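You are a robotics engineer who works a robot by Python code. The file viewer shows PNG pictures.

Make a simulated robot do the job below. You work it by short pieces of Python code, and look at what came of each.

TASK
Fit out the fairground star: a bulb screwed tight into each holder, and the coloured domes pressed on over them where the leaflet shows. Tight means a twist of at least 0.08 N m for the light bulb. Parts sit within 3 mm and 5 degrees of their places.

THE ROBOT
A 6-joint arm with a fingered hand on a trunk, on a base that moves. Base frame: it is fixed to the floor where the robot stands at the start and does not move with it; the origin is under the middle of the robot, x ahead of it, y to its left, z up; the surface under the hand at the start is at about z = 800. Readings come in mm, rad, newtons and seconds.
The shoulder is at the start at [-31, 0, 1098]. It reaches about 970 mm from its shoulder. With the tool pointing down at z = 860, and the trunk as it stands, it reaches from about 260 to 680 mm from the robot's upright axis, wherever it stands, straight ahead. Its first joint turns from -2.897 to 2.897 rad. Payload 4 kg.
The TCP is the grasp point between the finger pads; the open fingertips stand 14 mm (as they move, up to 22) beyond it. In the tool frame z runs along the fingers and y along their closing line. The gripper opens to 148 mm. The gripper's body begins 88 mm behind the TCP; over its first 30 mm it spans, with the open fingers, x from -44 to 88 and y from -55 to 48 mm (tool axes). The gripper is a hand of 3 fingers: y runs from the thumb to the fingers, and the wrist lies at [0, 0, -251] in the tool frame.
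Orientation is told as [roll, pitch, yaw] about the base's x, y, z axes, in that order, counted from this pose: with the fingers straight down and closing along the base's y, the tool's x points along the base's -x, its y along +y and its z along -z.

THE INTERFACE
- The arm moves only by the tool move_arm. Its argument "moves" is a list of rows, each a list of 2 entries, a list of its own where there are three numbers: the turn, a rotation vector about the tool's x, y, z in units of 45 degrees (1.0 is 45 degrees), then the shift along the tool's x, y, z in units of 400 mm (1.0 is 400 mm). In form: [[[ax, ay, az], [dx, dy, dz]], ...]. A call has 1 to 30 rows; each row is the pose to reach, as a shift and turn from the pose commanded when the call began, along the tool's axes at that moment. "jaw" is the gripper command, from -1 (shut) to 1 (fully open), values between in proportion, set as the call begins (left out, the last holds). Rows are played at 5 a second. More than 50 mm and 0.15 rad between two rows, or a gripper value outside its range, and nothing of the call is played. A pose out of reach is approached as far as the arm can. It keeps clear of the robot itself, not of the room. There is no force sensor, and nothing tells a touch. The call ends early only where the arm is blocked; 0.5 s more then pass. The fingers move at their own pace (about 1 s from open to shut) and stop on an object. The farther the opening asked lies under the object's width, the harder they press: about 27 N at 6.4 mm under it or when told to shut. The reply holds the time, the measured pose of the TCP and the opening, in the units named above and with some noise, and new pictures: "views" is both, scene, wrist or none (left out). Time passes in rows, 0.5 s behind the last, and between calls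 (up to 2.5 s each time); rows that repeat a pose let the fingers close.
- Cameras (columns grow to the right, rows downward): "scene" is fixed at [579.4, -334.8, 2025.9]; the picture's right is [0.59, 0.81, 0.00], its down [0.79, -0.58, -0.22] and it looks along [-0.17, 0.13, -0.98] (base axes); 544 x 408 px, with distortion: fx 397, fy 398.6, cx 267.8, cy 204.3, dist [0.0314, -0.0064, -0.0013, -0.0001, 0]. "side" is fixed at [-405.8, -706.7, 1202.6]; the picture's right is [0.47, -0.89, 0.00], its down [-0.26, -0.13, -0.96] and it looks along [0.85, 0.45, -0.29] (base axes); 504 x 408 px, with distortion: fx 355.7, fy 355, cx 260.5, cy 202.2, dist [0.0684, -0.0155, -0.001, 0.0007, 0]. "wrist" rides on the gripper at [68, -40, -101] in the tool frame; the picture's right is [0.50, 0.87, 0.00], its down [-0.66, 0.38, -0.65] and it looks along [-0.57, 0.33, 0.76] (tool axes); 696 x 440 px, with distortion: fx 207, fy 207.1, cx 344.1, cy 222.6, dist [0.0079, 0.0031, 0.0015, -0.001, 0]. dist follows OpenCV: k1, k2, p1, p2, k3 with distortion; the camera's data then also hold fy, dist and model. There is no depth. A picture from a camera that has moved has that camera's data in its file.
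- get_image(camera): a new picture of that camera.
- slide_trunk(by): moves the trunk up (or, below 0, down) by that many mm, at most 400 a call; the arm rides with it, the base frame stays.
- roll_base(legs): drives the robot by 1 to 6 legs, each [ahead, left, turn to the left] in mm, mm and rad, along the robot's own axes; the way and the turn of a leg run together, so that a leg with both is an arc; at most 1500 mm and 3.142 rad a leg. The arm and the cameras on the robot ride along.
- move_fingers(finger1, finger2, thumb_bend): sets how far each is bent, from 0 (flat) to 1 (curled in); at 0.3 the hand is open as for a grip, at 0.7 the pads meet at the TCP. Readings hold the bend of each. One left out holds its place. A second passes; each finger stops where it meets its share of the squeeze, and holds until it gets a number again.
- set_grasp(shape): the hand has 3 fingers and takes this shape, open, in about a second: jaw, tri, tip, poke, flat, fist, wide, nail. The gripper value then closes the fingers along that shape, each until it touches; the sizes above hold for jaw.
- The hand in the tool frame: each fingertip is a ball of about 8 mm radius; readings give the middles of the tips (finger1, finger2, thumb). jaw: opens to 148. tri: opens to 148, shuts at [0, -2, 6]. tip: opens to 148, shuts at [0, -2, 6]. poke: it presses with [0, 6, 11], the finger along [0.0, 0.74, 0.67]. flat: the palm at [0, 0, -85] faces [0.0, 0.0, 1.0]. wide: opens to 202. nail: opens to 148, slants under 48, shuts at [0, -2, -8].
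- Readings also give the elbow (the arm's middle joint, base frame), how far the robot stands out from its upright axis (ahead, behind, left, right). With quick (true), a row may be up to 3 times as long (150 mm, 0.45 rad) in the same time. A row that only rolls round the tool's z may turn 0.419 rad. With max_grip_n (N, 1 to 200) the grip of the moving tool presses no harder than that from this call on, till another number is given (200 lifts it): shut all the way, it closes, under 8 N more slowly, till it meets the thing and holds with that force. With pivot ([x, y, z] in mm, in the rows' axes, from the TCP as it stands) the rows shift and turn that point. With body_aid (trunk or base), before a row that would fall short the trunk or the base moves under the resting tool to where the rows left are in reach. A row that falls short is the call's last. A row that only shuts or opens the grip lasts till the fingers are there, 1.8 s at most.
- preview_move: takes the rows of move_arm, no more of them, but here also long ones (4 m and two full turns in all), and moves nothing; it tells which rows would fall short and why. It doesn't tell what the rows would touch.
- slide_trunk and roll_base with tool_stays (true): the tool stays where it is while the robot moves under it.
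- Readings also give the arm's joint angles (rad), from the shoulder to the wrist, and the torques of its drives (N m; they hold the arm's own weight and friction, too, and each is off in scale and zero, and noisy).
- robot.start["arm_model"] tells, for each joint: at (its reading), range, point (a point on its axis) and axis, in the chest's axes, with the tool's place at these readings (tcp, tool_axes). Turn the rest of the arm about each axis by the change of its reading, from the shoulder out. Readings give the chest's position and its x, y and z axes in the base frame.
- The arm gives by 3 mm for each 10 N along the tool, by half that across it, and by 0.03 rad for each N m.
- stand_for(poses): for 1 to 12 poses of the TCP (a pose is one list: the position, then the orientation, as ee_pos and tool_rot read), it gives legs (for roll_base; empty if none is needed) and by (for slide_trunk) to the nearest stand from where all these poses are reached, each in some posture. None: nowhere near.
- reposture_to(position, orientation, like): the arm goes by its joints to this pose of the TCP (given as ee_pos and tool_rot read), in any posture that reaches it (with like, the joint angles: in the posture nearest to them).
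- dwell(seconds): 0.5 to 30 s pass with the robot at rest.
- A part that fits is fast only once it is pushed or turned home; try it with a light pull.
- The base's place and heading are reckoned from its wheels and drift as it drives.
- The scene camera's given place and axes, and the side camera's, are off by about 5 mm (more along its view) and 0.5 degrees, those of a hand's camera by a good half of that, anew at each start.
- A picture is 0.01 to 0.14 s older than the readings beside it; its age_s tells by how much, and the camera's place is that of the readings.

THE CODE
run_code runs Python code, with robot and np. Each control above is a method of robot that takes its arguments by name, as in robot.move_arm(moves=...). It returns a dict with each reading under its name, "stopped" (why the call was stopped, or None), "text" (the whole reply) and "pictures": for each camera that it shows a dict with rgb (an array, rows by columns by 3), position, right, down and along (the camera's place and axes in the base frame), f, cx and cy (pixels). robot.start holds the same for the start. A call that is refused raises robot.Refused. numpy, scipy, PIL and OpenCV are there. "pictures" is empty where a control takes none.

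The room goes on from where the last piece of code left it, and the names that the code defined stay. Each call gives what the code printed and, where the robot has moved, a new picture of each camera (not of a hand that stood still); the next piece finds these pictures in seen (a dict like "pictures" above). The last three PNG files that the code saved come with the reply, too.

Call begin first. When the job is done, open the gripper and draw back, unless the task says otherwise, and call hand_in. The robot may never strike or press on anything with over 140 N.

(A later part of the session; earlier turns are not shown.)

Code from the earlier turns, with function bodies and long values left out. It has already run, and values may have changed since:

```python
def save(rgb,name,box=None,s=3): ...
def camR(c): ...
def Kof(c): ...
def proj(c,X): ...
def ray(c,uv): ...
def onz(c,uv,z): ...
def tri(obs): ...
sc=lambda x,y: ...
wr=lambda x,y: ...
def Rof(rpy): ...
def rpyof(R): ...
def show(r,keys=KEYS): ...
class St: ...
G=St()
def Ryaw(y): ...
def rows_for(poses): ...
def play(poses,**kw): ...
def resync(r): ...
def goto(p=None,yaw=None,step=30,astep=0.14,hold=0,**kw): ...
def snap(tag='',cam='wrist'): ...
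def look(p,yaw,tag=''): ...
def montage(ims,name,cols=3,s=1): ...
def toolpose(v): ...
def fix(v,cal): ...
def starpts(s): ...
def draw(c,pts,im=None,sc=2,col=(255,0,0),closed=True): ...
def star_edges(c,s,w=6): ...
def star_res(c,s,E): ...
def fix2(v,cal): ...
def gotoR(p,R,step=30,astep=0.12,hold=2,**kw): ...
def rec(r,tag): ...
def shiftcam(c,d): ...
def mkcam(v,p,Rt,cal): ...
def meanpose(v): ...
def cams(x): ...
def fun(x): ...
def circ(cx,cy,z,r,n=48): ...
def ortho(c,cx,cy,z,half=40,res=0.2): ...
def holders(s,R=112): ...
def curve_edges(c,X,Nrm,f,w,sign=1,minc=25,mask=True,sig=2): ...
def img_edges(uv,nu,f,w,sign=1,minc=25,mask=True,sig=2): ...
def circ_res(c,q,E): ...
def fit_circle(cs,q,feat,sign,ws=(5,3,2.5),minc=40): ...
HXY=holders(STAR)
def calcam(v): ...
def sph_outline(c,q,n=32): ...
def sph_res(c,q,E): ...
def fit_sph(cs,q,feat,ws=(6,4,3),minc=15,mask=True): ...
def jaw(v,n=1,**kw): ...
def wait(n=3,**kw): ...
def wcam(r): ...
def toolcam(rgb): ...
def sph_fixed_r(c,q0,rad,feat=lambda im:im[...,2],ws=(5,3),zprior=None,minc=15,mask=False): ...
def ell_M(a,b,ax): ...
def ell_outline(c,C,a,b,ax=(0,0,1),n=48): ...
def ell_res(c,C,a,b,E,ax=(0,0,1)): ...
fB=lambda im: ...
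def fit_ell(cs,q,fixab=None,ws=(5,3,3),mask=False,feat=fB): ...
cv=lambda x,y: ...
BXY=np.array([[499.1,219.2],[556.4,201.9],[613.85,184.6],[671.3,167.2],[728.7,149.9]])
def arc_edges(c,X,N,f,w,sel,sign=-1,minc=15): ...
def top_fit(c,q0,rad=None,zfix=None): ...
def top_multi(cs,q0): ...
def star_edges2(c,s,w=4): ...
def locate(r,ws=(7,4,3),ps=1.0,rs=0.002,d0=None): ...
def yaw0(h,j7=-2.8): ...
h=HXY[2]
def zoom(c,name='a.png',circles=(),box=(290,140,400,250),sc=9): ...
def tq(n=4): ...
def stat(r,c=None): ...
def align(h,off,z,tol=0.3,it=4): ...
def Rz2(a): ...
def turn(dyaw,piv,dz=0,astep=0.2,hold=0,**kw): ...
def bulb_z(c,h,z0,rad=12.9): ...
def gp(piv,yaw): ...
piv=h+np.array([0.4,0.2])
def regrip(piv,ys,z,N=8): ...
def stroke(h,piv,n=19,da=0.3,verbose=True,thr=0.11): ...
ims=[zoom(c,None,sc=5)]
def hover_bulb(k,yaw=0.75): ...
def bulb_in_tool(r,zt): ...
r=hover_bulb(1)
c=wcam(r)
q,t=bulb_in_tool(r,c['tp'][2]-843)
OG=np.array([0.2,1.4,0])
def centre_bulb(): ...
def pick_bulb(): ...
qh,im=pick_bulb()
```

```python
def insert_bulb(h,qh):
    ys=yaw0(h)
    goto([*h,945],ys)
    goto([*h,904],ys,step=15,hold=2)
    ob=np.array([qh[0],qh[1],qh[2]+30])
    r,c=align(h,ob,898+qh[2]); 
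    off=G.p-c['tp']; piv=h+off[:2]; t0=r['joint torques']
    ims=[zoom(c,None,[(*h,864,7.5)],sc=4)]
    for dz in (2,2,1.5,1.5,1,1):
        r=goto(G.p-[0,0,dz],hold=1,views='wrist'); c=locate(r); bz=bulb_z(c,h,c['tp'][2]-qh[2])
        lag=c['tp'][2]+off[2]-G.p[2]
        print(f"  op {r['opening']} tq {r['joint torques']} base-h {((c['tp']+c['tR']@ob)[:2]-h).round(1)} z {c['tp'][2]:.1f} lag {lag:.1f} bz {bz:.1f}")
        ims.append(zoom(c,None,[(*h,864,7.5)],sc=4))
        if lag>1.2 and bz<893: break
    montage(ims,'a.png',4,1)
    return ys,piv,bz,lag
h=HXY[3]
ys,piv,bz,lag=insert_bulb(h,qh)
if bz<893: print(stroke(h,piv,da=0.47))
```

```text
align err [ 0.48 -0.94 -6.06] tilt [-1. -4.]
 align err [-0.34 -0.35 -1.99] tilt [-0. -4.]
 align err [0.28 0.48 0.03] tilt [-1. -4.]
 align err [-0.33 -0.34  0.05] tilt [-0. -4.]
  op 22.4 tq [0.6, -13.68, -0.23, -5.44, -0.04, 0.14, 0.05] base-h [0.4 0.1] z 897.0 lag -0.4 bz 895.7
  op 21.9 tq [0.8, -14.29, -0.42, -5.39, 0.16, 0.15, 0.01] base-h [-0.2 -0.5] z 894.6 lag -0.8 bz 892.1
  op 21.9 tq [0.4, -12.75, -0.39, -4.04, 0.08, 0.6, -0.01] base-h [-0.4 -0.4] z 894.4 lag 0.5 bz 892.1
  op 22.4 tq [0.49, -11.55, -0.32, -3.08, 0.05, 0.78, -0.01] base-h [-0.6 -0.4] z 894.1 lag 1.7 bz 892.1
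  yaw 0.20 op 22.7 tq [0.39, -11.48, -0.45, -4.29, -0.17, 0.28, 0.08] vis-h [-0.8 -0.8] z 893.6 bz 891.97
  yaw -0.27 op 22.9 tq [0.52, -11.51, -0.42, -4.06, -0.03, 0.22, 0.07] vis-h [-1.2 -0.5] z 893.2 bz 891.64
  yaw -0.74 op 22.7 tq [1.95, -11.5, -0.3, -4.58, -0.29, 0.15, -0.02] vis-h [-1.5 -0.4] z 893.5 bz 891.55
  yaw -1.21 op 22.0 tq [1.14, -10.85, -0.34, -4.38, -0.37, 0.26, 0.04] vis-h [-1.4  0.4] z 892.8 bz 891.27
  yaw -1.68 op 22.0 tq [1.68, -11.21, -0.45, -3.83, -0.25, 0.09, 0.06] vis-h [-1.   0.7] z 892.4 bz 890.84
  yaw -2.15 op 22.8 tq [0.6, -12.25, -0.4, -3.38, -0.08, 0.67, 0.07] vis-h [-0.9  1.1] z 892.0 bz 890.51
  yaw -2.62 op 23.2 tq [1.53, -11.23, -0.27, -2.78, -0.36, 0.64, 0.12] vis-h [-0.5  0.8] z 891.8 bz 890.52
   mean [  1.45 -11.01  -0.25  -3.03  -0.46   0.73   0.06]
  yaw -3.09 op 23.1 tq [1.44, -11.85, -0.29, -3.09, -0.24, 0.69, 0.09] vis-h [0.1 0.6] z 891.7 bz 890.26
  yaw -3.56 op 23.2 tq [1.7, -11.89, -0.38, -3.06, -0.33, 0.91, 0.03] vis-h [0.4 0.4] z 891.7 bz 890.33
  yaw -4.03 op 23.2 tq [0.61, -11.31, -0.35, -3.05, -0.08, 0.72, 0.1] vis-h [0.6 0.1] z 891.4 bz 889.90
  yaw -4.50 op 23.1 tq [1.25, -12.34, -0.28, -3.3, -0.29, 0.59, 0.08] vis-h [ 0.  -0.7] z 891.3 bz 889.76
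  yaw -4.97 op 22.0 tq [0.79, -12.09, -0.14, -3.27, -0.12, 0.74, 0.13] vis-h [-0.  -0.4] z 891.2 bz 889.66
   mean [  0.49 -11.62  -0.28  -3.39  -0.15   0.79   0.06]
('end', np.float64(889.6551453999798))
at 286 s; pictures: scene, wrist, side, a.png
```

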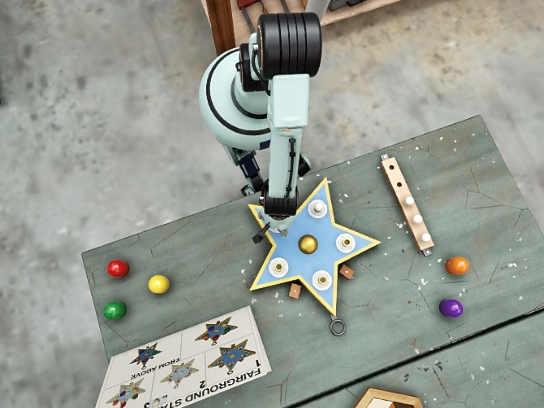

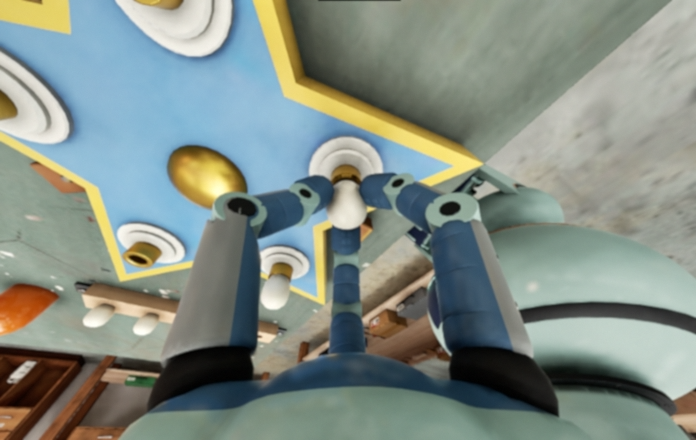

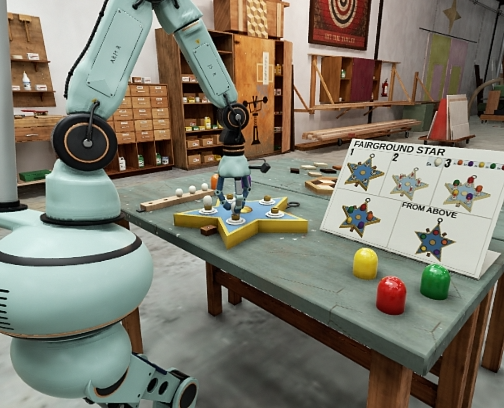

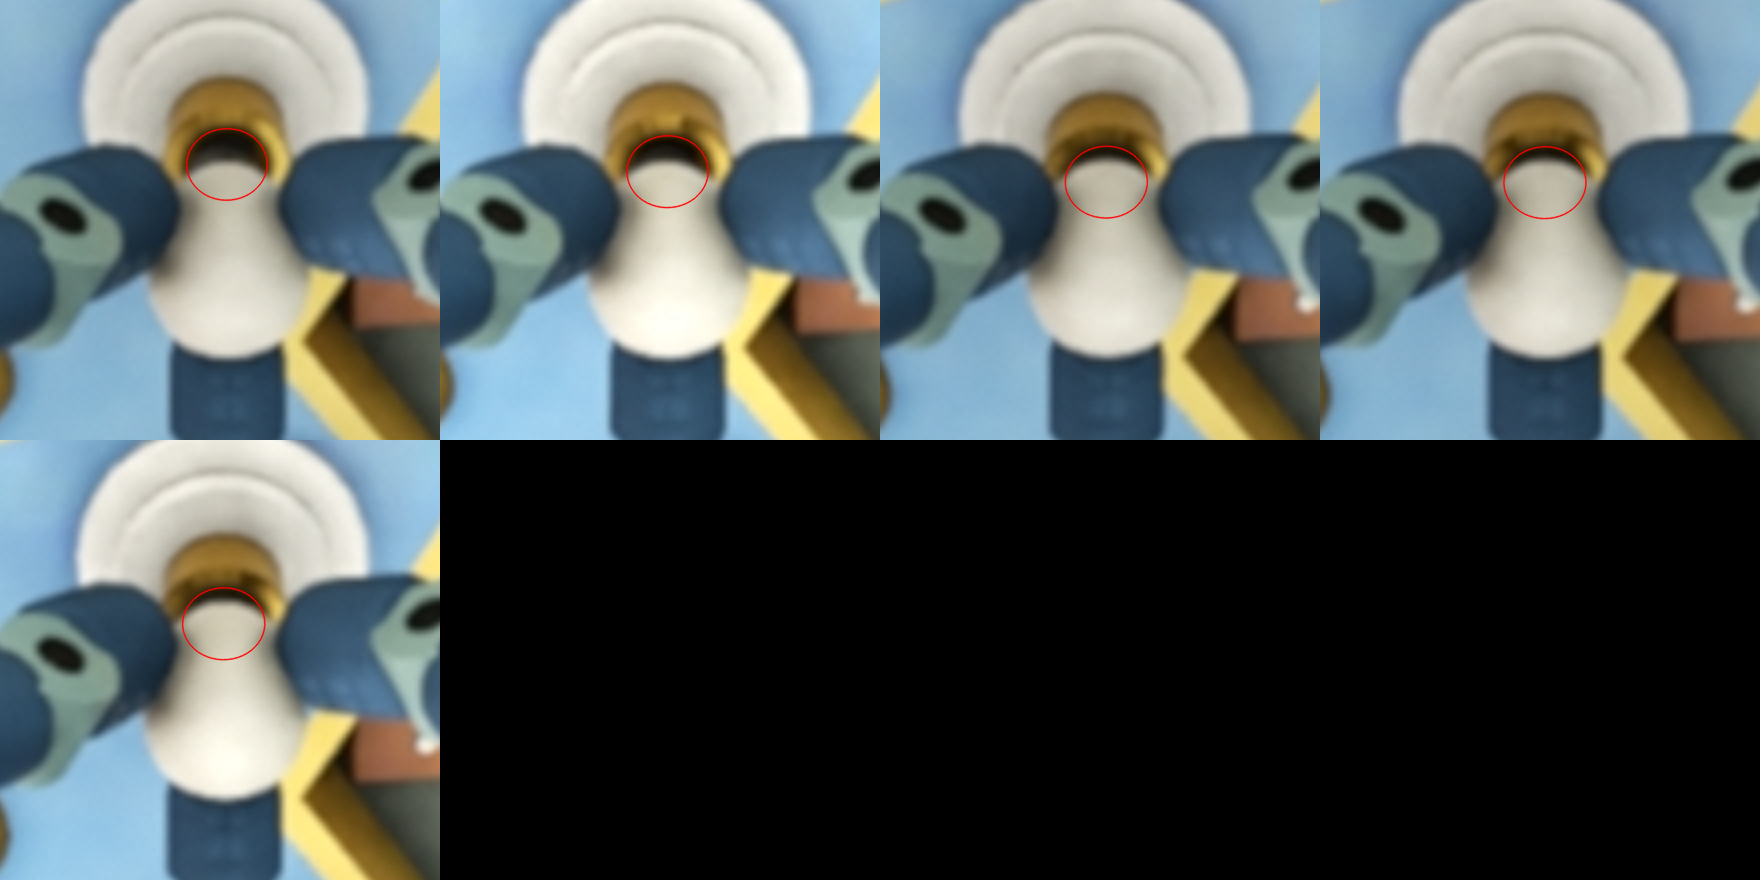

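```python
OG=np.array([0.1,1.0,0])
def regrip2(h,ys,bz,N=8):
    jaw(-0.35,1)
    goto(None,ys,astep=0.4)
    for i in range(3):
        r=wait(1,views='wrist'); c=locate(r); e=np.r_[gp(h,ys),bz+2]-c['tp']
        if np.linalg.norm(e[:2])<0.5 and abs(e[2])<0.7: break
        goto(G.p+0.85*e,hold=1)
    piv=h+(G.p-c['tp'])[:2]; b=bulb_z(c,h,bz)
    r=jaw(-1,2,max_grip_n=N); print(f"regrip: bz {b:.2f} err {e} op {r['opening']} tq {r['joint torques']}")
    return piv
def tighten(h,piv,goal=0.21):
    log=[]
    for N in (10,12,14):
        jaw(-1,1,max_grip_n=N)
        for i in range(5):
            if G.last['joint angles'][6]>2.9: return 'range',log
            r=turn(-0.05,piv,astep=0.05); t=tq(5); log.append(round(float(t[6]),3))
            if t[6]>goal:
                t=tq(6); log.append(round(float(t[6]),3))
                if t[6]>goal-0.01: return 'tight',log
    return 'not',log
def screw_home(h,ys,bz):
    for k in range(5):
        piv=regrip2(h,ys,bz)
        res,bz=stroke(h,piv,da=0.47 if bz>886 else 0.2,n=30,verbose=bz<886,thr=0.125); print(res,bz)
        if res=='stopped': return False
        if res=='tight' and bz<884.3:
            res,log=tighten(h,piv); print(res,log)
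            if res=='tight':
                r=jaw(-0.3,2,views='wrist'); c=locate(r); print('released; free tq',tq(5),'bz',bulb_z(c,h,884))
                goto(G.p+[0,0,55],step=15)
                return True
    return False
print(screw_home(h,ys,889.6))
```

```text
regrip: bz 889.71 err [-0.39 -0.22  0.55] op 21.7 tq [0.69, -14.07, -0.27, -5.95, -0.08, 0.03, 0.03]
end 887.1381076103559
regrip: bz 886.96 err [-0.41 -0.27  0.02] op 19.8 tq [0.19, -13.43, -0.4, -5.69, -0.03, 0.05, 0.1]
end 884.7336868211099
regrip: bz 884.43 err [-0.34  0.25 -0.08] op 16.7 tq [0.4, -13.34, -0.59, -4.84, 0.0, 0.48, 0.05]
  yaw 0.47 op 17.1 tq [0.1, -13.65, -0.33, -4.37, 0.2, 0.66, 0.0] vis-h [ 0.9 -1.4] z 886.7 bz 884.51
  yaw 0.27 op 16.9 tq [-1.08, -13.57, -0.52, -3.89, 0.32, 0.81, 0.07] vis-h [ 0.7 -1.4] z 886.7 bz 884.45
  yaw 0.07 op 16.9 tq [-0.19, -13.89, -0.34, -4.24, 0.07, 0.89, 0.03] vis-h [ 0.2 -1.6] z 886.6 bz 884.35
  yaw -0.13 op 16.9 tq [0.54, -13.71, -0.48, -3.75, 0.12, 0.73, 0.01] vis-h [-0.5 -1.7] z 886.4 bz 884.16
  yaw -0.33 op 17.3 tq [-0.73, -13.71, -0.21, -4.03, 0.19, 0.77, 0.09] vis-h [-1.  -1.4] z 886.4 bz 883.99
  yaw -0.53 op 16.8 tq [-0.82, -12.93, -0.4, -4.95, 0.28, 0.45, 0.04] vis-h [-0.8 -1.3] z 886.1 bz 884.19
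  yaw -0.73 op 16.4 tq [-1.07, -13.49, -0.07, -4.36, 0.44, 0.75, 0.05] vis-h [-1.2 -1. ] z 886.4 bz 884.03
  yaw -0.93 op 16.4 tq [-0.9, -14.24, -0.48, -5.06, 0.42, 0.34, 0.1] vis-h [-1.2 -0.8] z 886.3 bz 883.96
  yaw -1.13 op 16.9 tq [-0.61, -13.51, -0.49, -5.37, 0.44, 0.35, 0.15] vis-h [-1.4 -0.6] z 886.1 bz 883.78
   mean [ -0.35 -13.85  -0.32  -5.57   0.41   0.25   0.13]
tight 883.7755186739669
tight [0.134, 0.158, 0.17, 0.216, 0.187, 0.196, 0.188, 0.244, 0.247]
released; free tq [  0.55 -13.65  -0.49  -5.33  -0.05   0.16   0.04] bz 883.9068749567292
True
at 389 s; pictures: scene, wrist, side
```

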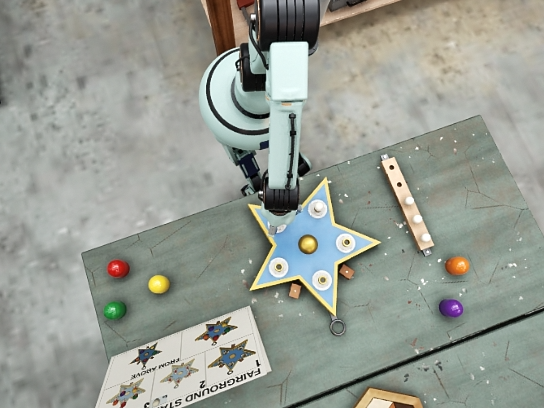

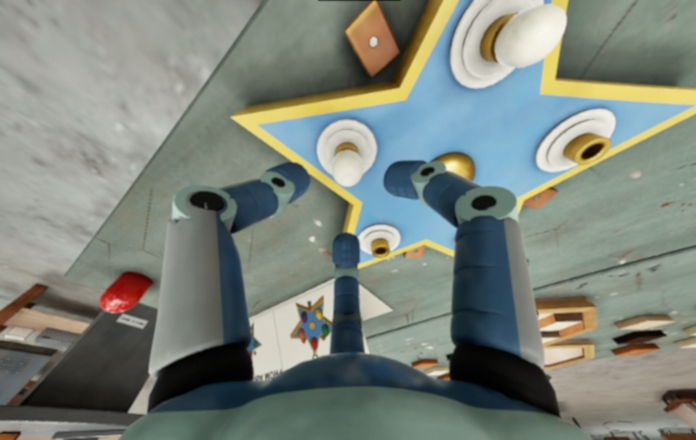

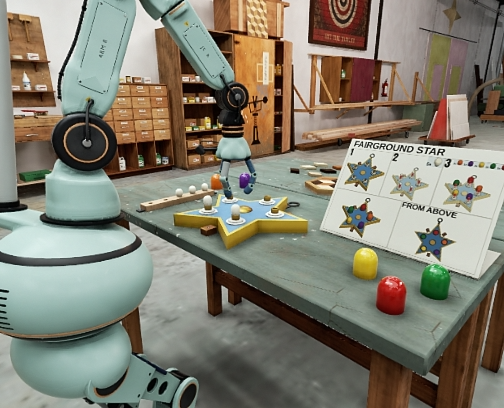

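```python
def fetch(k):
    goto([G.p[0],G.p[1],945])
    hover_bulb(k); qh,im=pick_bulb(); save(im,'b.png',None,0.7); return qh
qh=fetch(2)
h=HXY[4]
ys,piv,bz,lag=insert_bulb(h,qh)
if bz<893: print(stroke(h,piv,da=0.47))
```

```text
bulb [ 1.47 -0.75  4.92 12.91] corr [ 0.19 -2.21 -3.42]
  bulb [-0.52  1.15  2.01 13.07] corr [ 0.35  0.53 -0.51]
  bulb [-0.99  1.27  0.89 12.77] corr [0.61 0.94 0.61]
  bulb [ 0.41  0.88  0.88 12.98] corr [-0.15 -0.3   0.62]
opening: 21.4 | fingertips: [[15.6, 8.6, 6.0], [-16.4, 10.3, 5.1], [-0.6, -16.0, 6.3]] | joint torques: [-1.23, -21.64, -0.32, -6.85, -0.05, 0.14, 0.06]
opening: 21.0 | fingertips: [[15.6, 8.6, 6.0], [-16.4, 10.3, 5.1], [-0.4, -16.1, 4.8]]
  held [-0.27  1.75  0.88 12.68]
 align err [ 0.7  -1.44 -8.72] tilt [-1.  2.]
 align err [0.87 0.37 0.06] tilt [-2.  2.]
 align err [ 0.31 -0.44  0.03] tilt [-2.  2.]
 align err [ 0.33 -0.4  -0.01] tilt [-2.  2.]
  op 21.2 tq [1.01, -18.93, -0.4, -6.66, -0.05, 0.06, 0.0] base-h [-0.2  0.3] z 896.7 lag -0.2 bz 896.0
  op 21.6 tq [0.7, -17.08, -0.19, -6.09, 0.1, 0.14, -0.01] base-h [-0.2  0.1] z 895.3 lag 0.4 bz 894.6
  op 21.5 tq [0.47, -19.09, -0.56, -6.15, 0.02, 0.28, 0.08] base-h [-0.1 -0.3] z 893.5 lag 0.1 bz 892.1
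  op 21.5 tq [0.63, -16.74, -0.45, -5.43, 0.02, 0.37, 0.04] base-h [-0.1 -0.4] z 893.1 lag 1.3 bz 892.1
  yaw 0.18 op 21.9 tq [0.63, -17.21, -0.45, -6.23, 0.1, 0.31, 0.11] vis-h [-0.4 -1.5] z 893.0 bz 891.91
  yaw -0.29 op 21.9 tq [0.61, -17.19, -0.42, -5.64, 0.01, 0.31, 0.03] vis-h [-1.2 -1.2] z 892.7 bz 891.49
  yaw -0.76 op 22.2 tq [0.83, -16.17, -0.33, -6.33, 0.09, -0.21, 0.07] vis-h [-1.7 -0.8] z 892.2 bz 891.28
  yaw -1.23 op 21.9 tq [-0.65, -16.58, -0.44, -5.59, 0.38, 0.53, 0.07] vis-h [-1.8  0.6] z 892.3 bz 891.25
  yaw -1.70 op 22.6 tq [0.61, -17.62, -0.57, -6.54, 0.13, -0.19, 0.1] vis-h [-1.5  1. ] z 891.8 bz 890.95
  yaw -2.17 op 23.6 tq [-0.42, -18.38, -0.29, -7.09, 0.35, -0.5, 0.06] vis-h [-0.6  1.6] z 891.3 bz 890.55
  yaw -2.64 op 23.7 tq [0.63, -18.17, -0.25, -5.98, -0.01, -0.03, 0.03] vis-h [-0.2  1.8] z 891.1 bz 890.49
  yaw -3.11 op 23.7 tq [0.82, -17.66, -0.1, -6.06, 0.03, 0.0, 0.13] vis-h [0.6 1.8] z 890.8 bz 890.16
   mean [  1.15 -17.18  -0.35  -5.93  -0.11  -0.03   0.04]
  yaw -3.58 op 21.1 tq [0.77, -16.64, -0.37, -5.22, -0.04, -0.01, 0.06] vis-h [1.4 1.6] z 891.1 bz 890.32
  yaw -4.05 op 20.3 tq [2.38, -17.69, -0.49, -6.97, -0.37, -0.41, 0.08] vis-h [2.1 0.4] z 891.2 bz 890.08
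  yaw -4.52 op 20.3 tq [2.51, -16.9, -0.27, -5.36, -0.44, -0.09, 0.06] vis-h [ 1.9 -0.6] z 890.7 bz 889.76
  yaw -4.99 op 21.9 tq [0.67, -17.3, -0.43, -5.94, -0.14, 0.12, 0.03] vis-h [ 1.8 -1.1] z 890.3 bz 889.52
('end', np.float64(889.5181058469423))
at 433 s; pictures: scene, wrist, side, b.png, a.png
```

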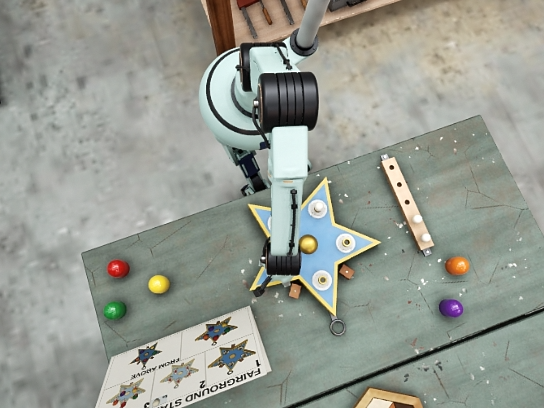

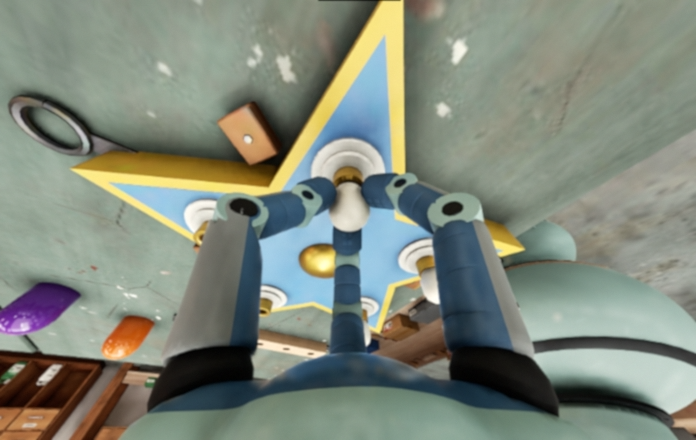

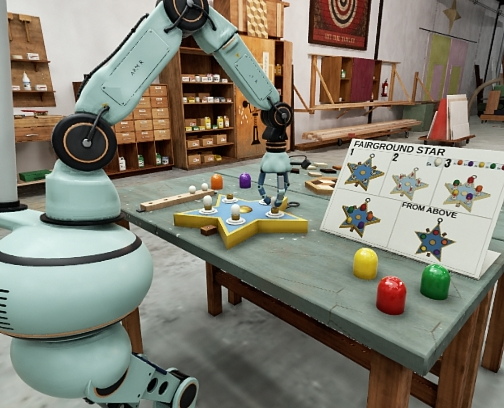

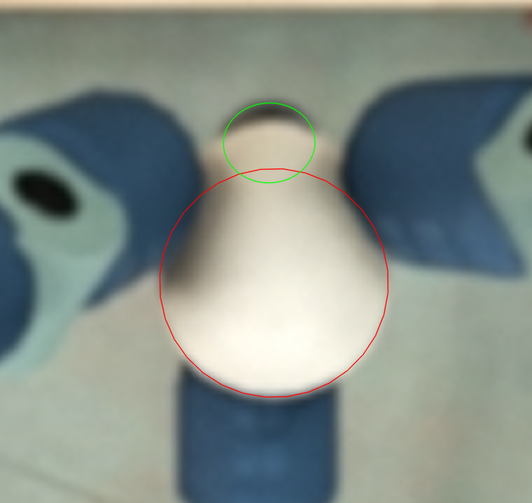

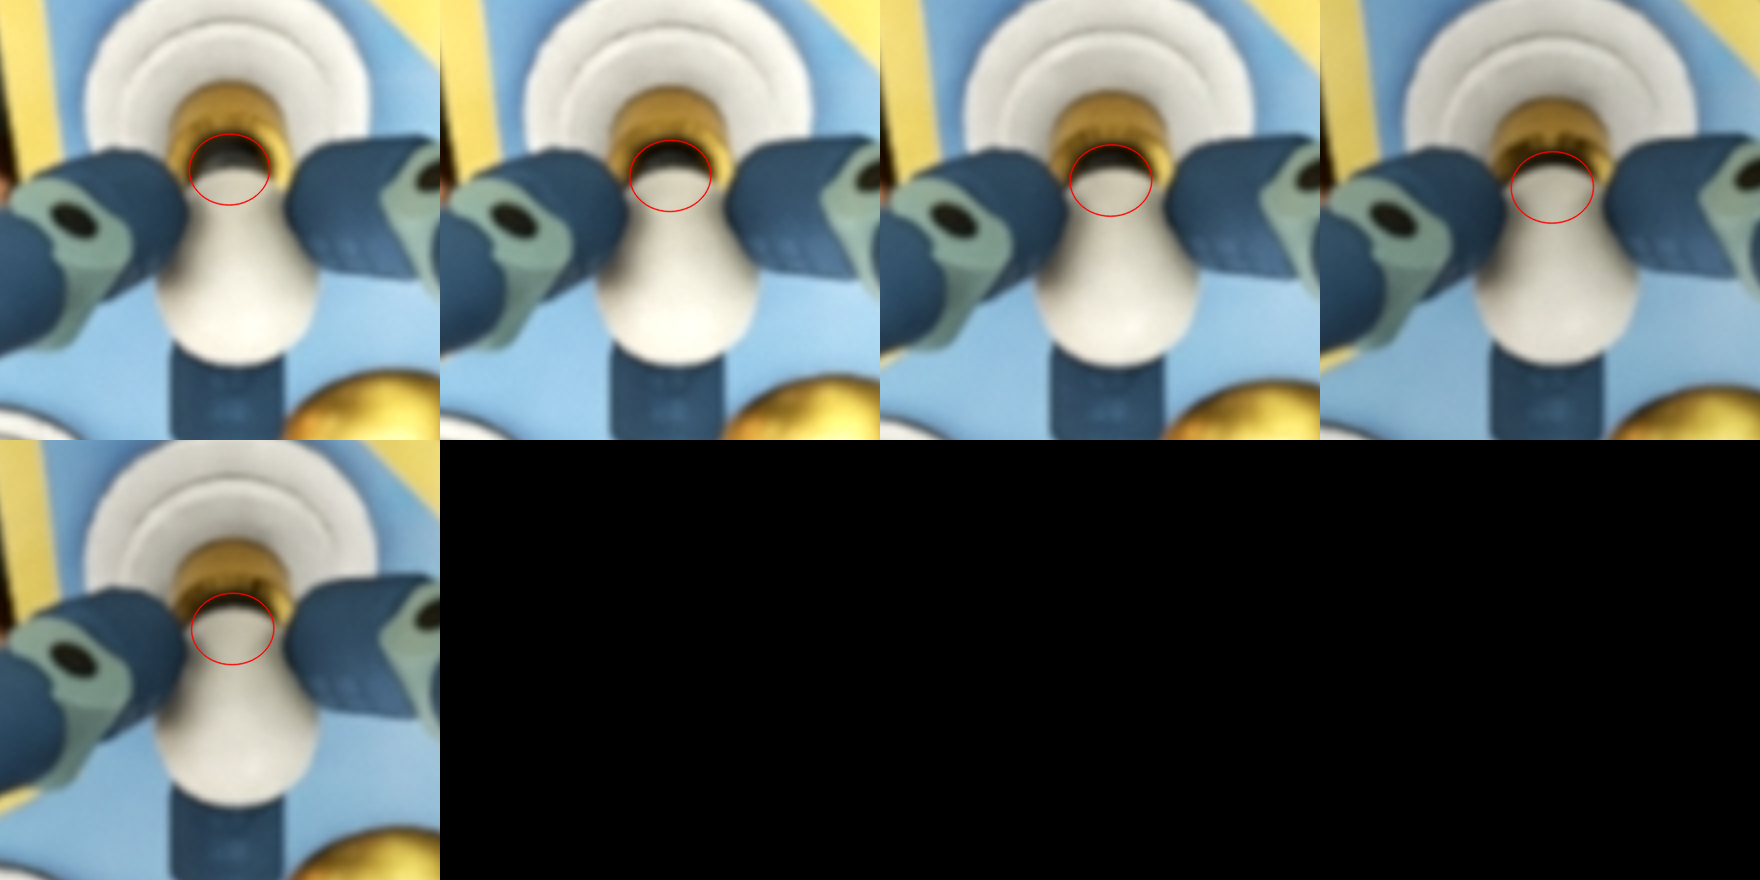

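```python
print(screw_home(h,ys,889.6))
```

```text
regrip: bz 889.69 err [ 0.34 -0.22 -0.3 ] op 22.2 tq [1.35, -19.81, -0.21, -7.86, -0.16, -0.19, 0.06]
end 886.9583676964298
regrip: bz 887.09 err [-0.37 -0.28 -0.19] op 20.3 tq [0.81, -19.35, -0.18, -7.34, -0.11, 0.08, 0.1]
end 884.5688608359899
regrip: bz 884.78 err [0.18 0.2  0.2 ] op 19.4 tq [1.32, -19.6, -0.51, -7.36, 0.02, -0.09, 0.05]
  yaw 0.45 op 20.1 tq [0.9, -19.71, -0.51, -7.87, 0.06, -0.49, 0.03] vis-h [ 0.5 -0.7] z 885.9 bz 884.61
  yaw 0.25 op 20.3 tq [0.35, -20.21, -0.4, -7.1, 0.16, -0.13, 0.05] vis-h [ 0.3 -0.6] z 885.7 bz 884.46
  yaw 0.05 op 20.5 tq [-0.62, -19.96, -0.23, -7.3, 0.46, -0.09, 0.07] vis-h [ 0.2 -0.3] z 885.5 bz 884.32
  yaw -0.15 op 20.5 tq [-0.77, -20.07, -0.15, -7.22, 0.53, -0.11, 0.1] vis-h [-0.  -0.3] z 885.5 bz 884.20
  yaw -0.35 op 20.1 tq [-0.62, -19.73, -0.36, -7.02, 0.47, 0.0, 0.05] vis-h [-0.5  0.2] z 885.5 bz 883.97
  yaw -0.55 op 20.4 tq [0.16, -19.02, -0.52, -7.3, 0.23, 0.11, 0.05] vis-h [-0.6  0.1] z 885.2 bz 883.79
  yaw -0.75 op 20.5 tq [0.97, -19.12, -0.52, -7.03, 0.16, 0.07, 0.07] vis-h [-0.8  0. ] z 885.1 bz 883.76
  yaw -0.95 op 20.6 tq [0.98, -19.37, -0.11, -7.39, 0.04, -0.03, 0.07] vis-h [-0.8 -0.1] z 885.1 bz 883.87
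  yaw -1.15 op 21.0 tq [-0.31, -19.57, -0.36, -8.14, 0.45, -0.37, 0.1] vis-h [-0.3 -0.2] z 884.9 bz 883.68
  yaw -1.35 op 21.0 tq [-0.39, -19.27, -0.45, -7.09, 0.71, -0.04, 0.11] vis-h [-0.6  0.2] z 884.9 bz 883.68
  yaw -1.55 op 20.7 tq [-0.4, -18.99, -0.3, -7.29, 0.48, 0.03, 0.16] vis-h [-0.5  0.7] z 885.0 bz 883.57
   mean [  0.07 -19.13  -0.35  -6.84   0.45   0.11   0.16]
tight 883.5726159486659
tight [0.224, 0.21]
released; free tq [  0.97 -19.19  -0.38  -6.58  -0.05   0.15   0.04] bz 883.5216096809523
True
at 512 s; pictures: scene, wrist, side
```

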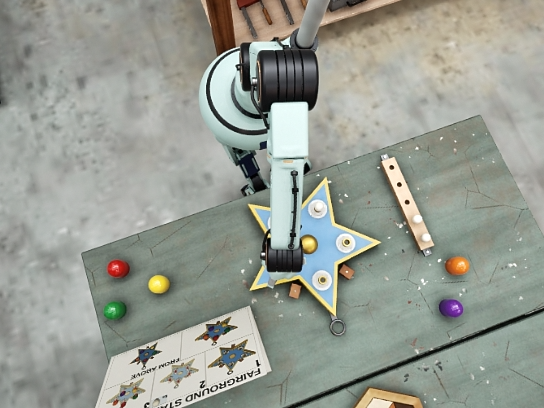

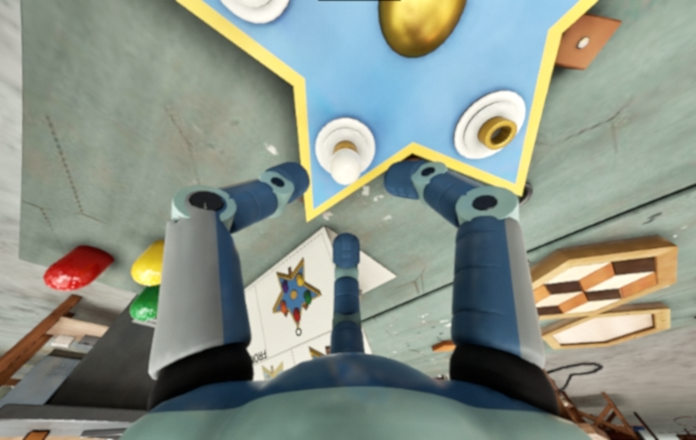

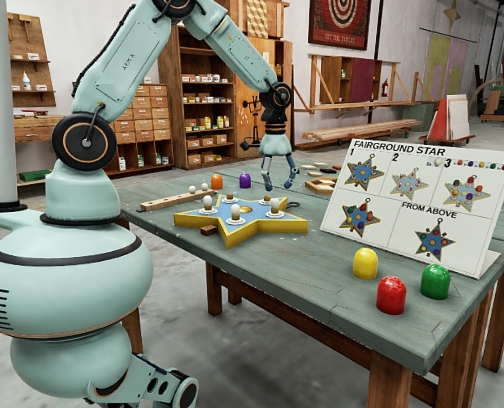

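```python
qh=fetch(3)
h=HXY[0]
ys,piv,bz,lag=insert_bulb(h,qh)
if bz<893: print(stroke(h,piv,da=0.47))
```

```text
bulb [-0.7   0.87  4.09 12.9 ] corr [ 0.68  0.45 -2.59]
  bulb [ 1.08  0.17  1.11 12.87] corr [-0.15 -1.28  0.39]
  bulb [ 0.03  1.5   1.55 12.93] corr [-0.29  0.41 -0.05]
opening: 21.7 | fingertips: [[14.8, 8.9, 4.9], [-19.6, 10.8, 5.6], [0.0, -15.5, 5.6]] | joint torques: [-1.42, -23.04, -0.58, -7.35, -0.01, 0.07, 0.02]
opening: 21.9 | fingertips: [[16.0, 8.9, 4.9], [-19.0, 10.4, 5.1], [0.0, -15.5, 5.6]]
  held [-1.62  3.31  1.55 12.86]
 align err [ 3.36 -4.16 -6.8 ] tilt [ 3. -5.]
 align err [-1.22 -0.19 -1.96] tilt [ 4. -5.]
 align err [ 0.04  0.08 -1.01] tilt [ 3. -5.]
 align err [0.11 0.01 0.12] tilt [ 3. -5.]
  op 21.7 tq [0.55, -21.48, -0.34, -7.02, -0.07, 0.02, 0.04] base-h [-0.1 -0. ] z 897.3 lag -0.1 bz 895.7
  op 21.7 tq [0.32, -21.67, -0.22, -7.17, -0.01, 0.02, 0.05] base-h [-0.2 -0. ] z 895.1 lag -0.4 bz 893.5
  op 21.3 tq [0.0, -21.63, -0.25, -7.18, 0.16, 0.17, 0.0] base-h [-0.3 -0.4] z 894.2 lag 0.2 bz 891.9
  op 22.4 tq [0.07, -19.81, -0.19, -6.44, -0.03, 0.17, 0.05] base-h [-0.1 -0.5] z 893.4 lag 1.0 bz 891.9
  op 22.8 tq [-0.85, -19.23, -0.31, -6.59, 0.31, 0.06, 0.05] base-h [-0.1 -0.3] z 893.0 lag 1.5 bz 891.9
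  yaw 0.40 op 21.9 tq [0.16, -17.97, -0.48, -5.68, 0.07, 0.33, 0.09] vis-h [-0.4 -4.1] z 892.9 bz 891.78
  yaw -0.07 op 23.3 tq [0.16, -18.25, -0.37, -5.37, 0.12, 0.31, 0.06] vis-h [-2.4 -3.4] z 892.3 bz 891.55
  yaw -0.54 op 23.5 tq [-0.69, -19.38, -0.23, -6.64, 0.33, -0.3, 0.04] vis-h [-3.5 -1.7] z 891.8 bz 891.24
  yaw -1.01 op 23.7 tq [0.47, -19.15, -0.25, -6.42, 0.08, -0.12, 0.04] vis-h [-4.4 -0.2] z 891.7 bz 891.11
  yaw -1.48 op 23.7 tq [-0.14, -18.14, -0.57, -5.73, 0.09, -0.09, 0.03] vis-h [-4.  2.] z 891.4 bz 890.96
  yaw -1.95 op 23.7 tq [1.05, -18.97, -0.49, -5.94, -0.12, 0.06, 0.09] vis-h [-3.   3.6] z 891.2 bz 890.81
  yaw -2.42 op 23.4 tq [0.53, -19.17, -0.42, -5.73, -0.04, 0.0, 0.04] vis-h [-0.8  4.7] z 891.0 bz 890.64
  yaw -2.89 op 23.3 tq [0.58, -18.35, -0.17, -5.53, -0.16, 0.26, 0.11] vis-h [1.2 4.8] z 890.7 bz 890.39
  yaw -3.36 op 23.4 tq [1.94, -18.33, -0.4, -5.47, -0.38, 0.28, 0.11] vis-h [3.2 3.3] z 890.2 bz 890.17
  yaw -3.83 op 21.7 tq [1.4, -16.58, -0.26, -3.89, -0.26, 0.87, 0.1] vis-h [4.3 1.6] z 890.3 bz 889.95
  yaw -4.30 op 22.5 tq [0.96, -18.7, -0.37, -4.55, -0.1, 0.76, 0.09] vis-h [ 4.3 -0.5] z 890.2 bz 889.97
  yaw -4.77 op 22.8 tq [0.19, -18.69, -0.37, -5.06, 0.31, 0.63, 0.11] vis-h [ 3.8 -2.4] z 889.7 bz 889.57
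('end', np.float64(889.5730050049966))
at 555 s; pictures: scene, wrist, side, b.png, a.png
```

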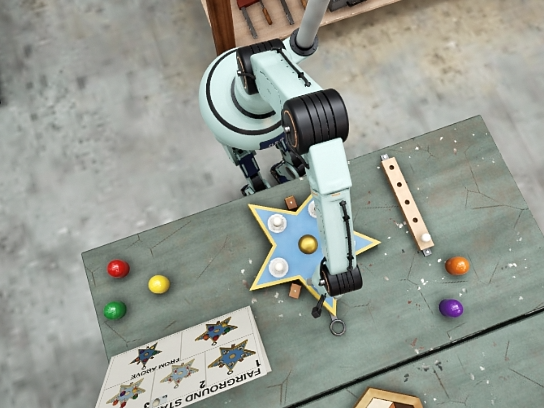

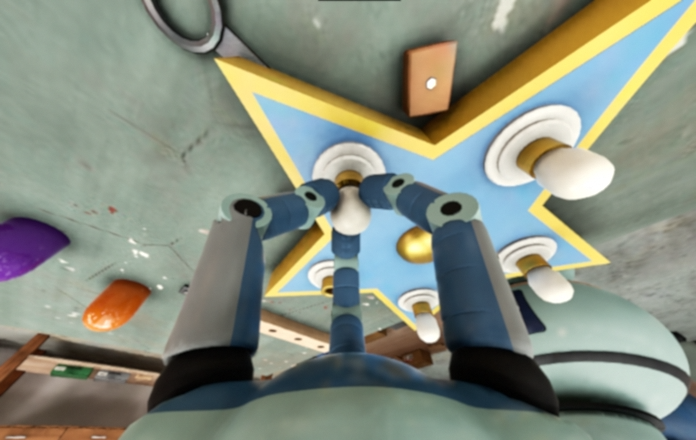

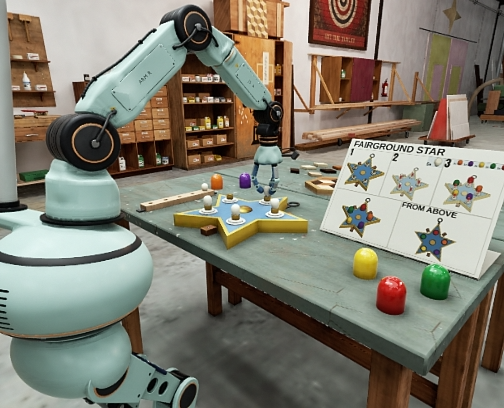

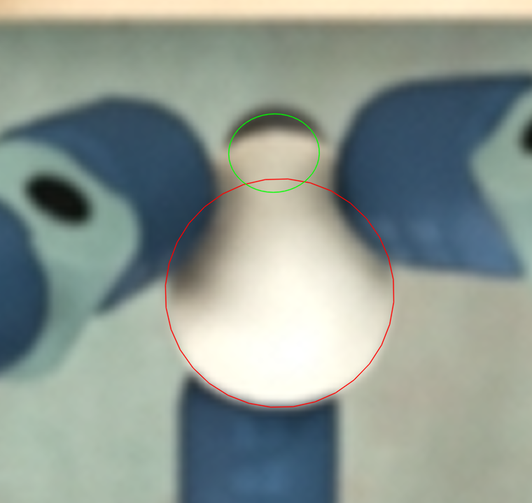

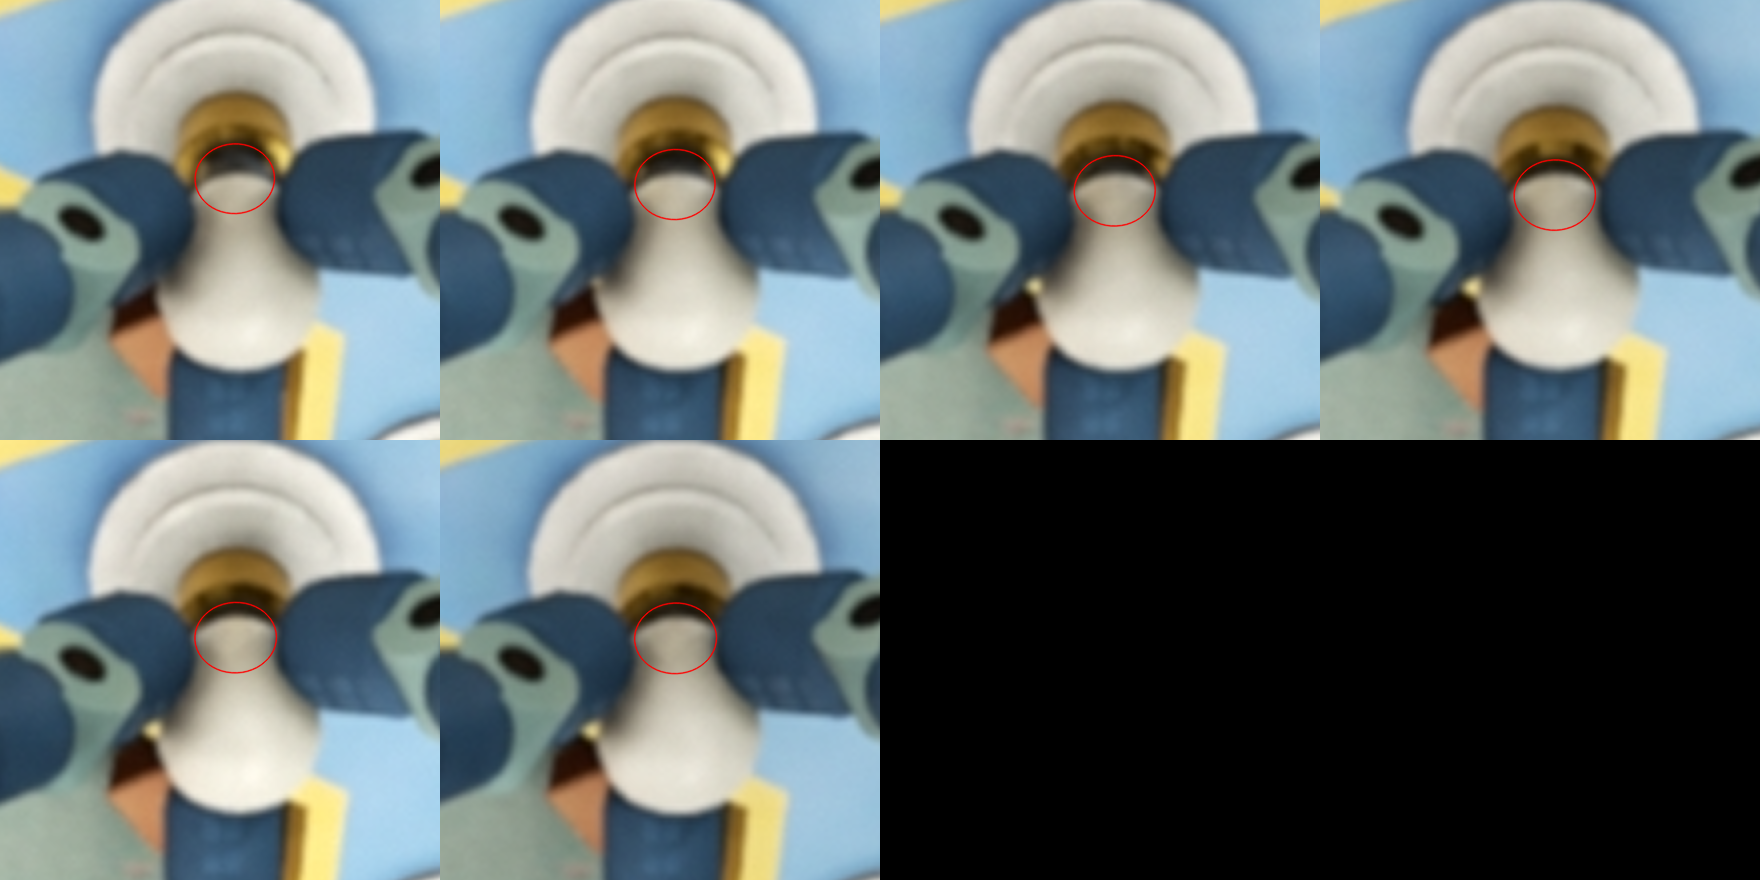

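```python
print(screw_home(h,ys,889.6))
```

```text
regrip: bz 889.65 err [ 0.27  0.52 -0.37] op 18.5 tq [0.02, -21.89, -0.27, -8.09, 0.06, -0.12, 0.08]
   mean [ -1.14 -22.26  -0.3   -7.96   0.62  -0.1    0.07]
end 887.091608478588
regrip: bz 887.49 err [-0.66  0.02 -0.11] op 19.9 tq [1.03, -21.43, -0.22, -7.42, -0.36, 0.25, 0.1]
end 884.640341246821
regrip: bz 884.70 err [ 0.31  0.29 -0.62] op 21.3 tq [1.1, -21.94, -0.38, -7.31, -0.17, 0.15, 0.02]
  yaw 0.67 op 21.3 tq [0.14, -21.83, -0.39, -7.62, 0.03, 0.09, 0.04] vis-h [ 0.8 -0.5] z 886.8 bz 884.39
  yaw 0.47 op 21.3 tq [-1.05, -21.84, -0.32, -6.86, 0.43, 0.23, 0.09] vis-h [ 0.7 -0.3] z 886.9 bz 884.51
  yaw 0.27 op 20.8 tq [0.2, -21.7, -0.38, -7.23, 0.19, 0.2, 0.04] vis-h [ 0.4 -0.8] z 886.7 bz 884.27
  yaw 0.07 op 21.6 tq [0.54, -21.87, -0.35, -6.76, 0.04, 0.25, 0.08] vis-h [ 0.1 -0.8] z 886.7 bz 884.28
  yaw -0.13 op 21.6 tq [0.64, -23.08, -0.24, -8.33, -0.03, 0.1, 0.02] vis-h [ 0.  -0.8] z 887.1 bz 884.25
  yaw -0.33 op 22.2 tq [-0.36, -23.56, -0.26, -7.46, 0.11, 0.57, 0.04] vis-h [-0.1 -0.4] z 887.1 bz 884.13
  yaw -0.53 op 21.1 tq [0.29, -23.13, -0.29, -7.8, 0.11, 0.23, 0.02] vis-h [-0.2 -0.5] z 886.9 bz 883.95
  yaw -0.73 op 20.6 tq [0.5, -21.68, -0.4, -7.2, -0.04, 0.19, 0.03] vis-h [-0.4 -0.2] z 887.0 bz 883.73
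  yaw -0.93 op 20.8 tq [-0.36, -19.82, -0.55, -5.19, 0.25, 0.88, 0.13] vis-h [-0.8 -0.2] z 886.5 bz 883.68
   mean [ -0.27 -19.81  -0.44  -5.54   0.28   0.93   0.11]
  yaw -1.13 op 21.4 tq [-1.42, -20.83, -0.42, -5.7, 0.66, 0.8, 0.18] vis-h [-0.9  0.1] z 886.4 bz 883.74
   mean [ -1.29 -21.28  -0.31  -6.06   0.71   0.84   0.15]
tight 883.7416086516516
tight [0.176, 0.202, 0.178, 0.198, 0.222, 0.248]
released; free tq [  0.74 -21.53  -0.36  -7.12  -0.04   0.13   0.05] bz 883.7781687915447
True
at 653 s; pictures: scene, wrist, side
```

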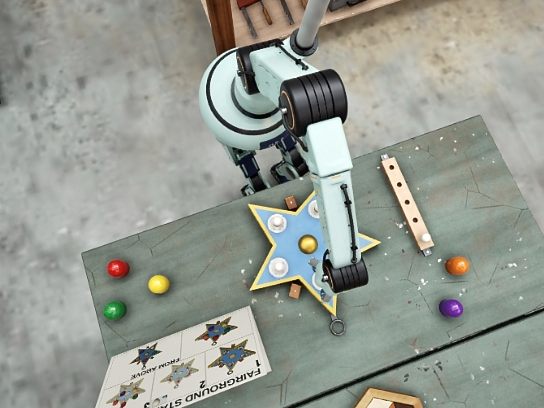

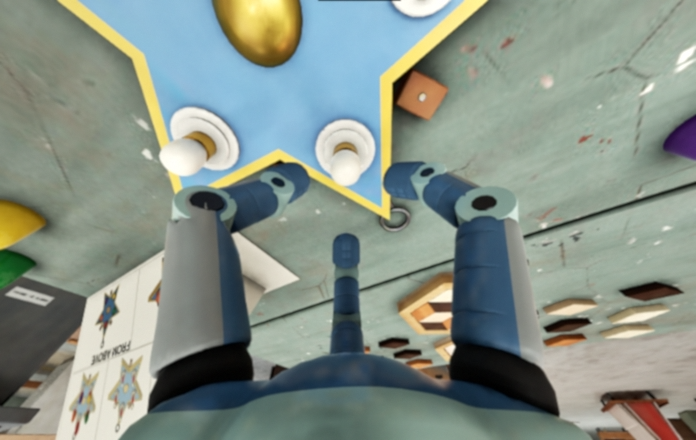

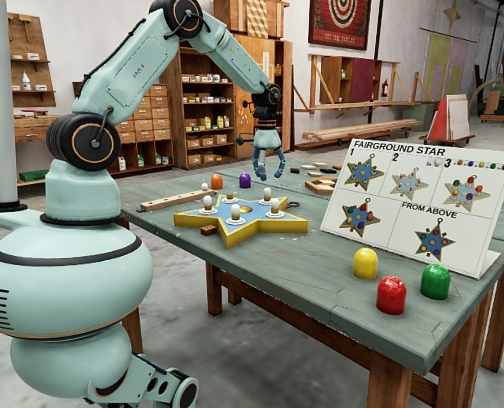

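```python
qh=fetch(4)
h=HXY[1]
ys,piv,bz,lag=insert_bulb(h,qh)
if bz<893: print(stroke(h,piv,da=0.47))
```

```text
bulb [ 0.02 -0.12  5.53 12.92] corr [ 0.82 -0.76 -4.03]
  bulb [ 1.16  0.36  0.83 12.77] corr [-0.34 -1.19  0.67]
  bulb [-0.11  1.4   1.85 12.9 ] corr [-0.12  0.44 -0.35]
opening: 20.1 | fingertips: [[16.3, 10.0, 5.1], [-15.6, 9.5, 7.1], [0.4, -15.1, 5.8]] | joint torques: [-0.93, -25.09, -0.18, -7.82, -0.07, 0.2, 0.06]
opening: 20.1 | fingertips: [[16.3, 10.0, 5.1], [-15.6, 9.5, 7.1], [-0.9, -15.0, 5.2]]
  held [ 0.98  2.25  1.85 12.81]
 align err [ 2.73 -1.16 -7.44] tilt [ 6. -0.]
 align err [ 0.44 -0.77 -2.37] tilt [ 5. -0.]
 align err [-0.36 -0.18  0.77] tilt [ 4. -0.]
 align err [0.23 0.57 0.86] tilt [ 4. -0.]
  op 20.6 tq [-0.01, -18.89, -0.11, -6.75, -0.06, 0.08, 0.05] base-h [ 0.2 -0.2] z 897.3 lag 0.3 bz 895.1
  op 20.6 tq [-0.33, -18.8, -0.33, -6.68, 0.0, 0.09, 0.08] base-h [ 0.1 -0.3] z 895.7 lag 0.7 bz 893.3
  op 20.7 tq [-1.4, -18.69, -0.21, -5.71, 0.16, 0.58, 0.08] base-h [-0.  -0.5] z 894.9 lag 1.4 bz 892.1
  yaw 0.61 op 21.0 tq [-0.23, -18.32, -0.23, -6.65, 0.06, 0.31, 0.05] vis-h [ 1.7 -1.5] z 894.6 bz 891.84
  yaw 0.14 op 20.8 tq [-0.51, -18.49, -0.41, -5.35, 0.2, 0.67, 0.04] vis-h [ 0.1 -2.4] z 894.6 bz 891.65
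  yaw -0.33 op 20.7 tq [-0.19, -18.9, -0.47, -6.82, 0.0, 0.14, 0.04] vis-h [-0.9 -2.4] z 894.3 bz 891.29
  yaw -0.80 op 20.8 tq [-0.03, -18.65, -0.45, -6.94, -0.03, 0.02, 0.05] vis-h [-1.9 -2. ] z 894.3 bz 891.25
  yaw -1.27 op 20.8 tq [-0.19, -19.11, -0.46, -7.19, 0.03, -0.01, 0.1] vis-h [-2.4 -0.8] z 894.1 bz 891.17
  yaw -1.74 op 21.1 tq [0.9, -19.34, -0.23, -8.11, -0.18, -0.52, 0.02] vis-h [-2.4  0.1] z 893.8 bz 890.99
  yaw -2.21 op 21.2 tq [0.84, -19.46, -0.49, -7.77, -0.36, -0.54, 0.06] vis-h [-1.9  1.1] z 893.6 bz 890.68
  yaw -2.68 op 20.9 tq [1.12, -18.72, -0.58, -8.14, -0.33, -0.38, 0.04] vis-h [-1.1  2. ] z 893.3 bz 890.40
  yaw -3.15 op 20.6 tq [0.34, -18.3, -0.52, -6.74, -0.15, 0.15, 0.04] vis-h [-0.2  2.7] z 893.2 bz 890.22
  yaw -3.62 op 20.8 tq [1.19, -17.75, -0.56, -5.33, -0.36, 0.27, 0.05] vis-h [0.9 2.4] z 892.6 bz 890.01
  yaw -4.09 op 20.7 tq [-0.13, -18.27, -0.41, -6.07, -0.06, 0.48, 0.1] vis-h [2.2 1.9] z 892.8 bz 889.66
  yaw -4.56 op 20.8 tq [-0.7, -19.18, -0.52, -6.25, -0.03, 0.09, 0.06] vis-h [3.  0.6] z 892.3 bz 889.36
('end', np.float64(889.3607024155681))
at 693 s; pictures: scene, wrist, side, b.png, a.png
```

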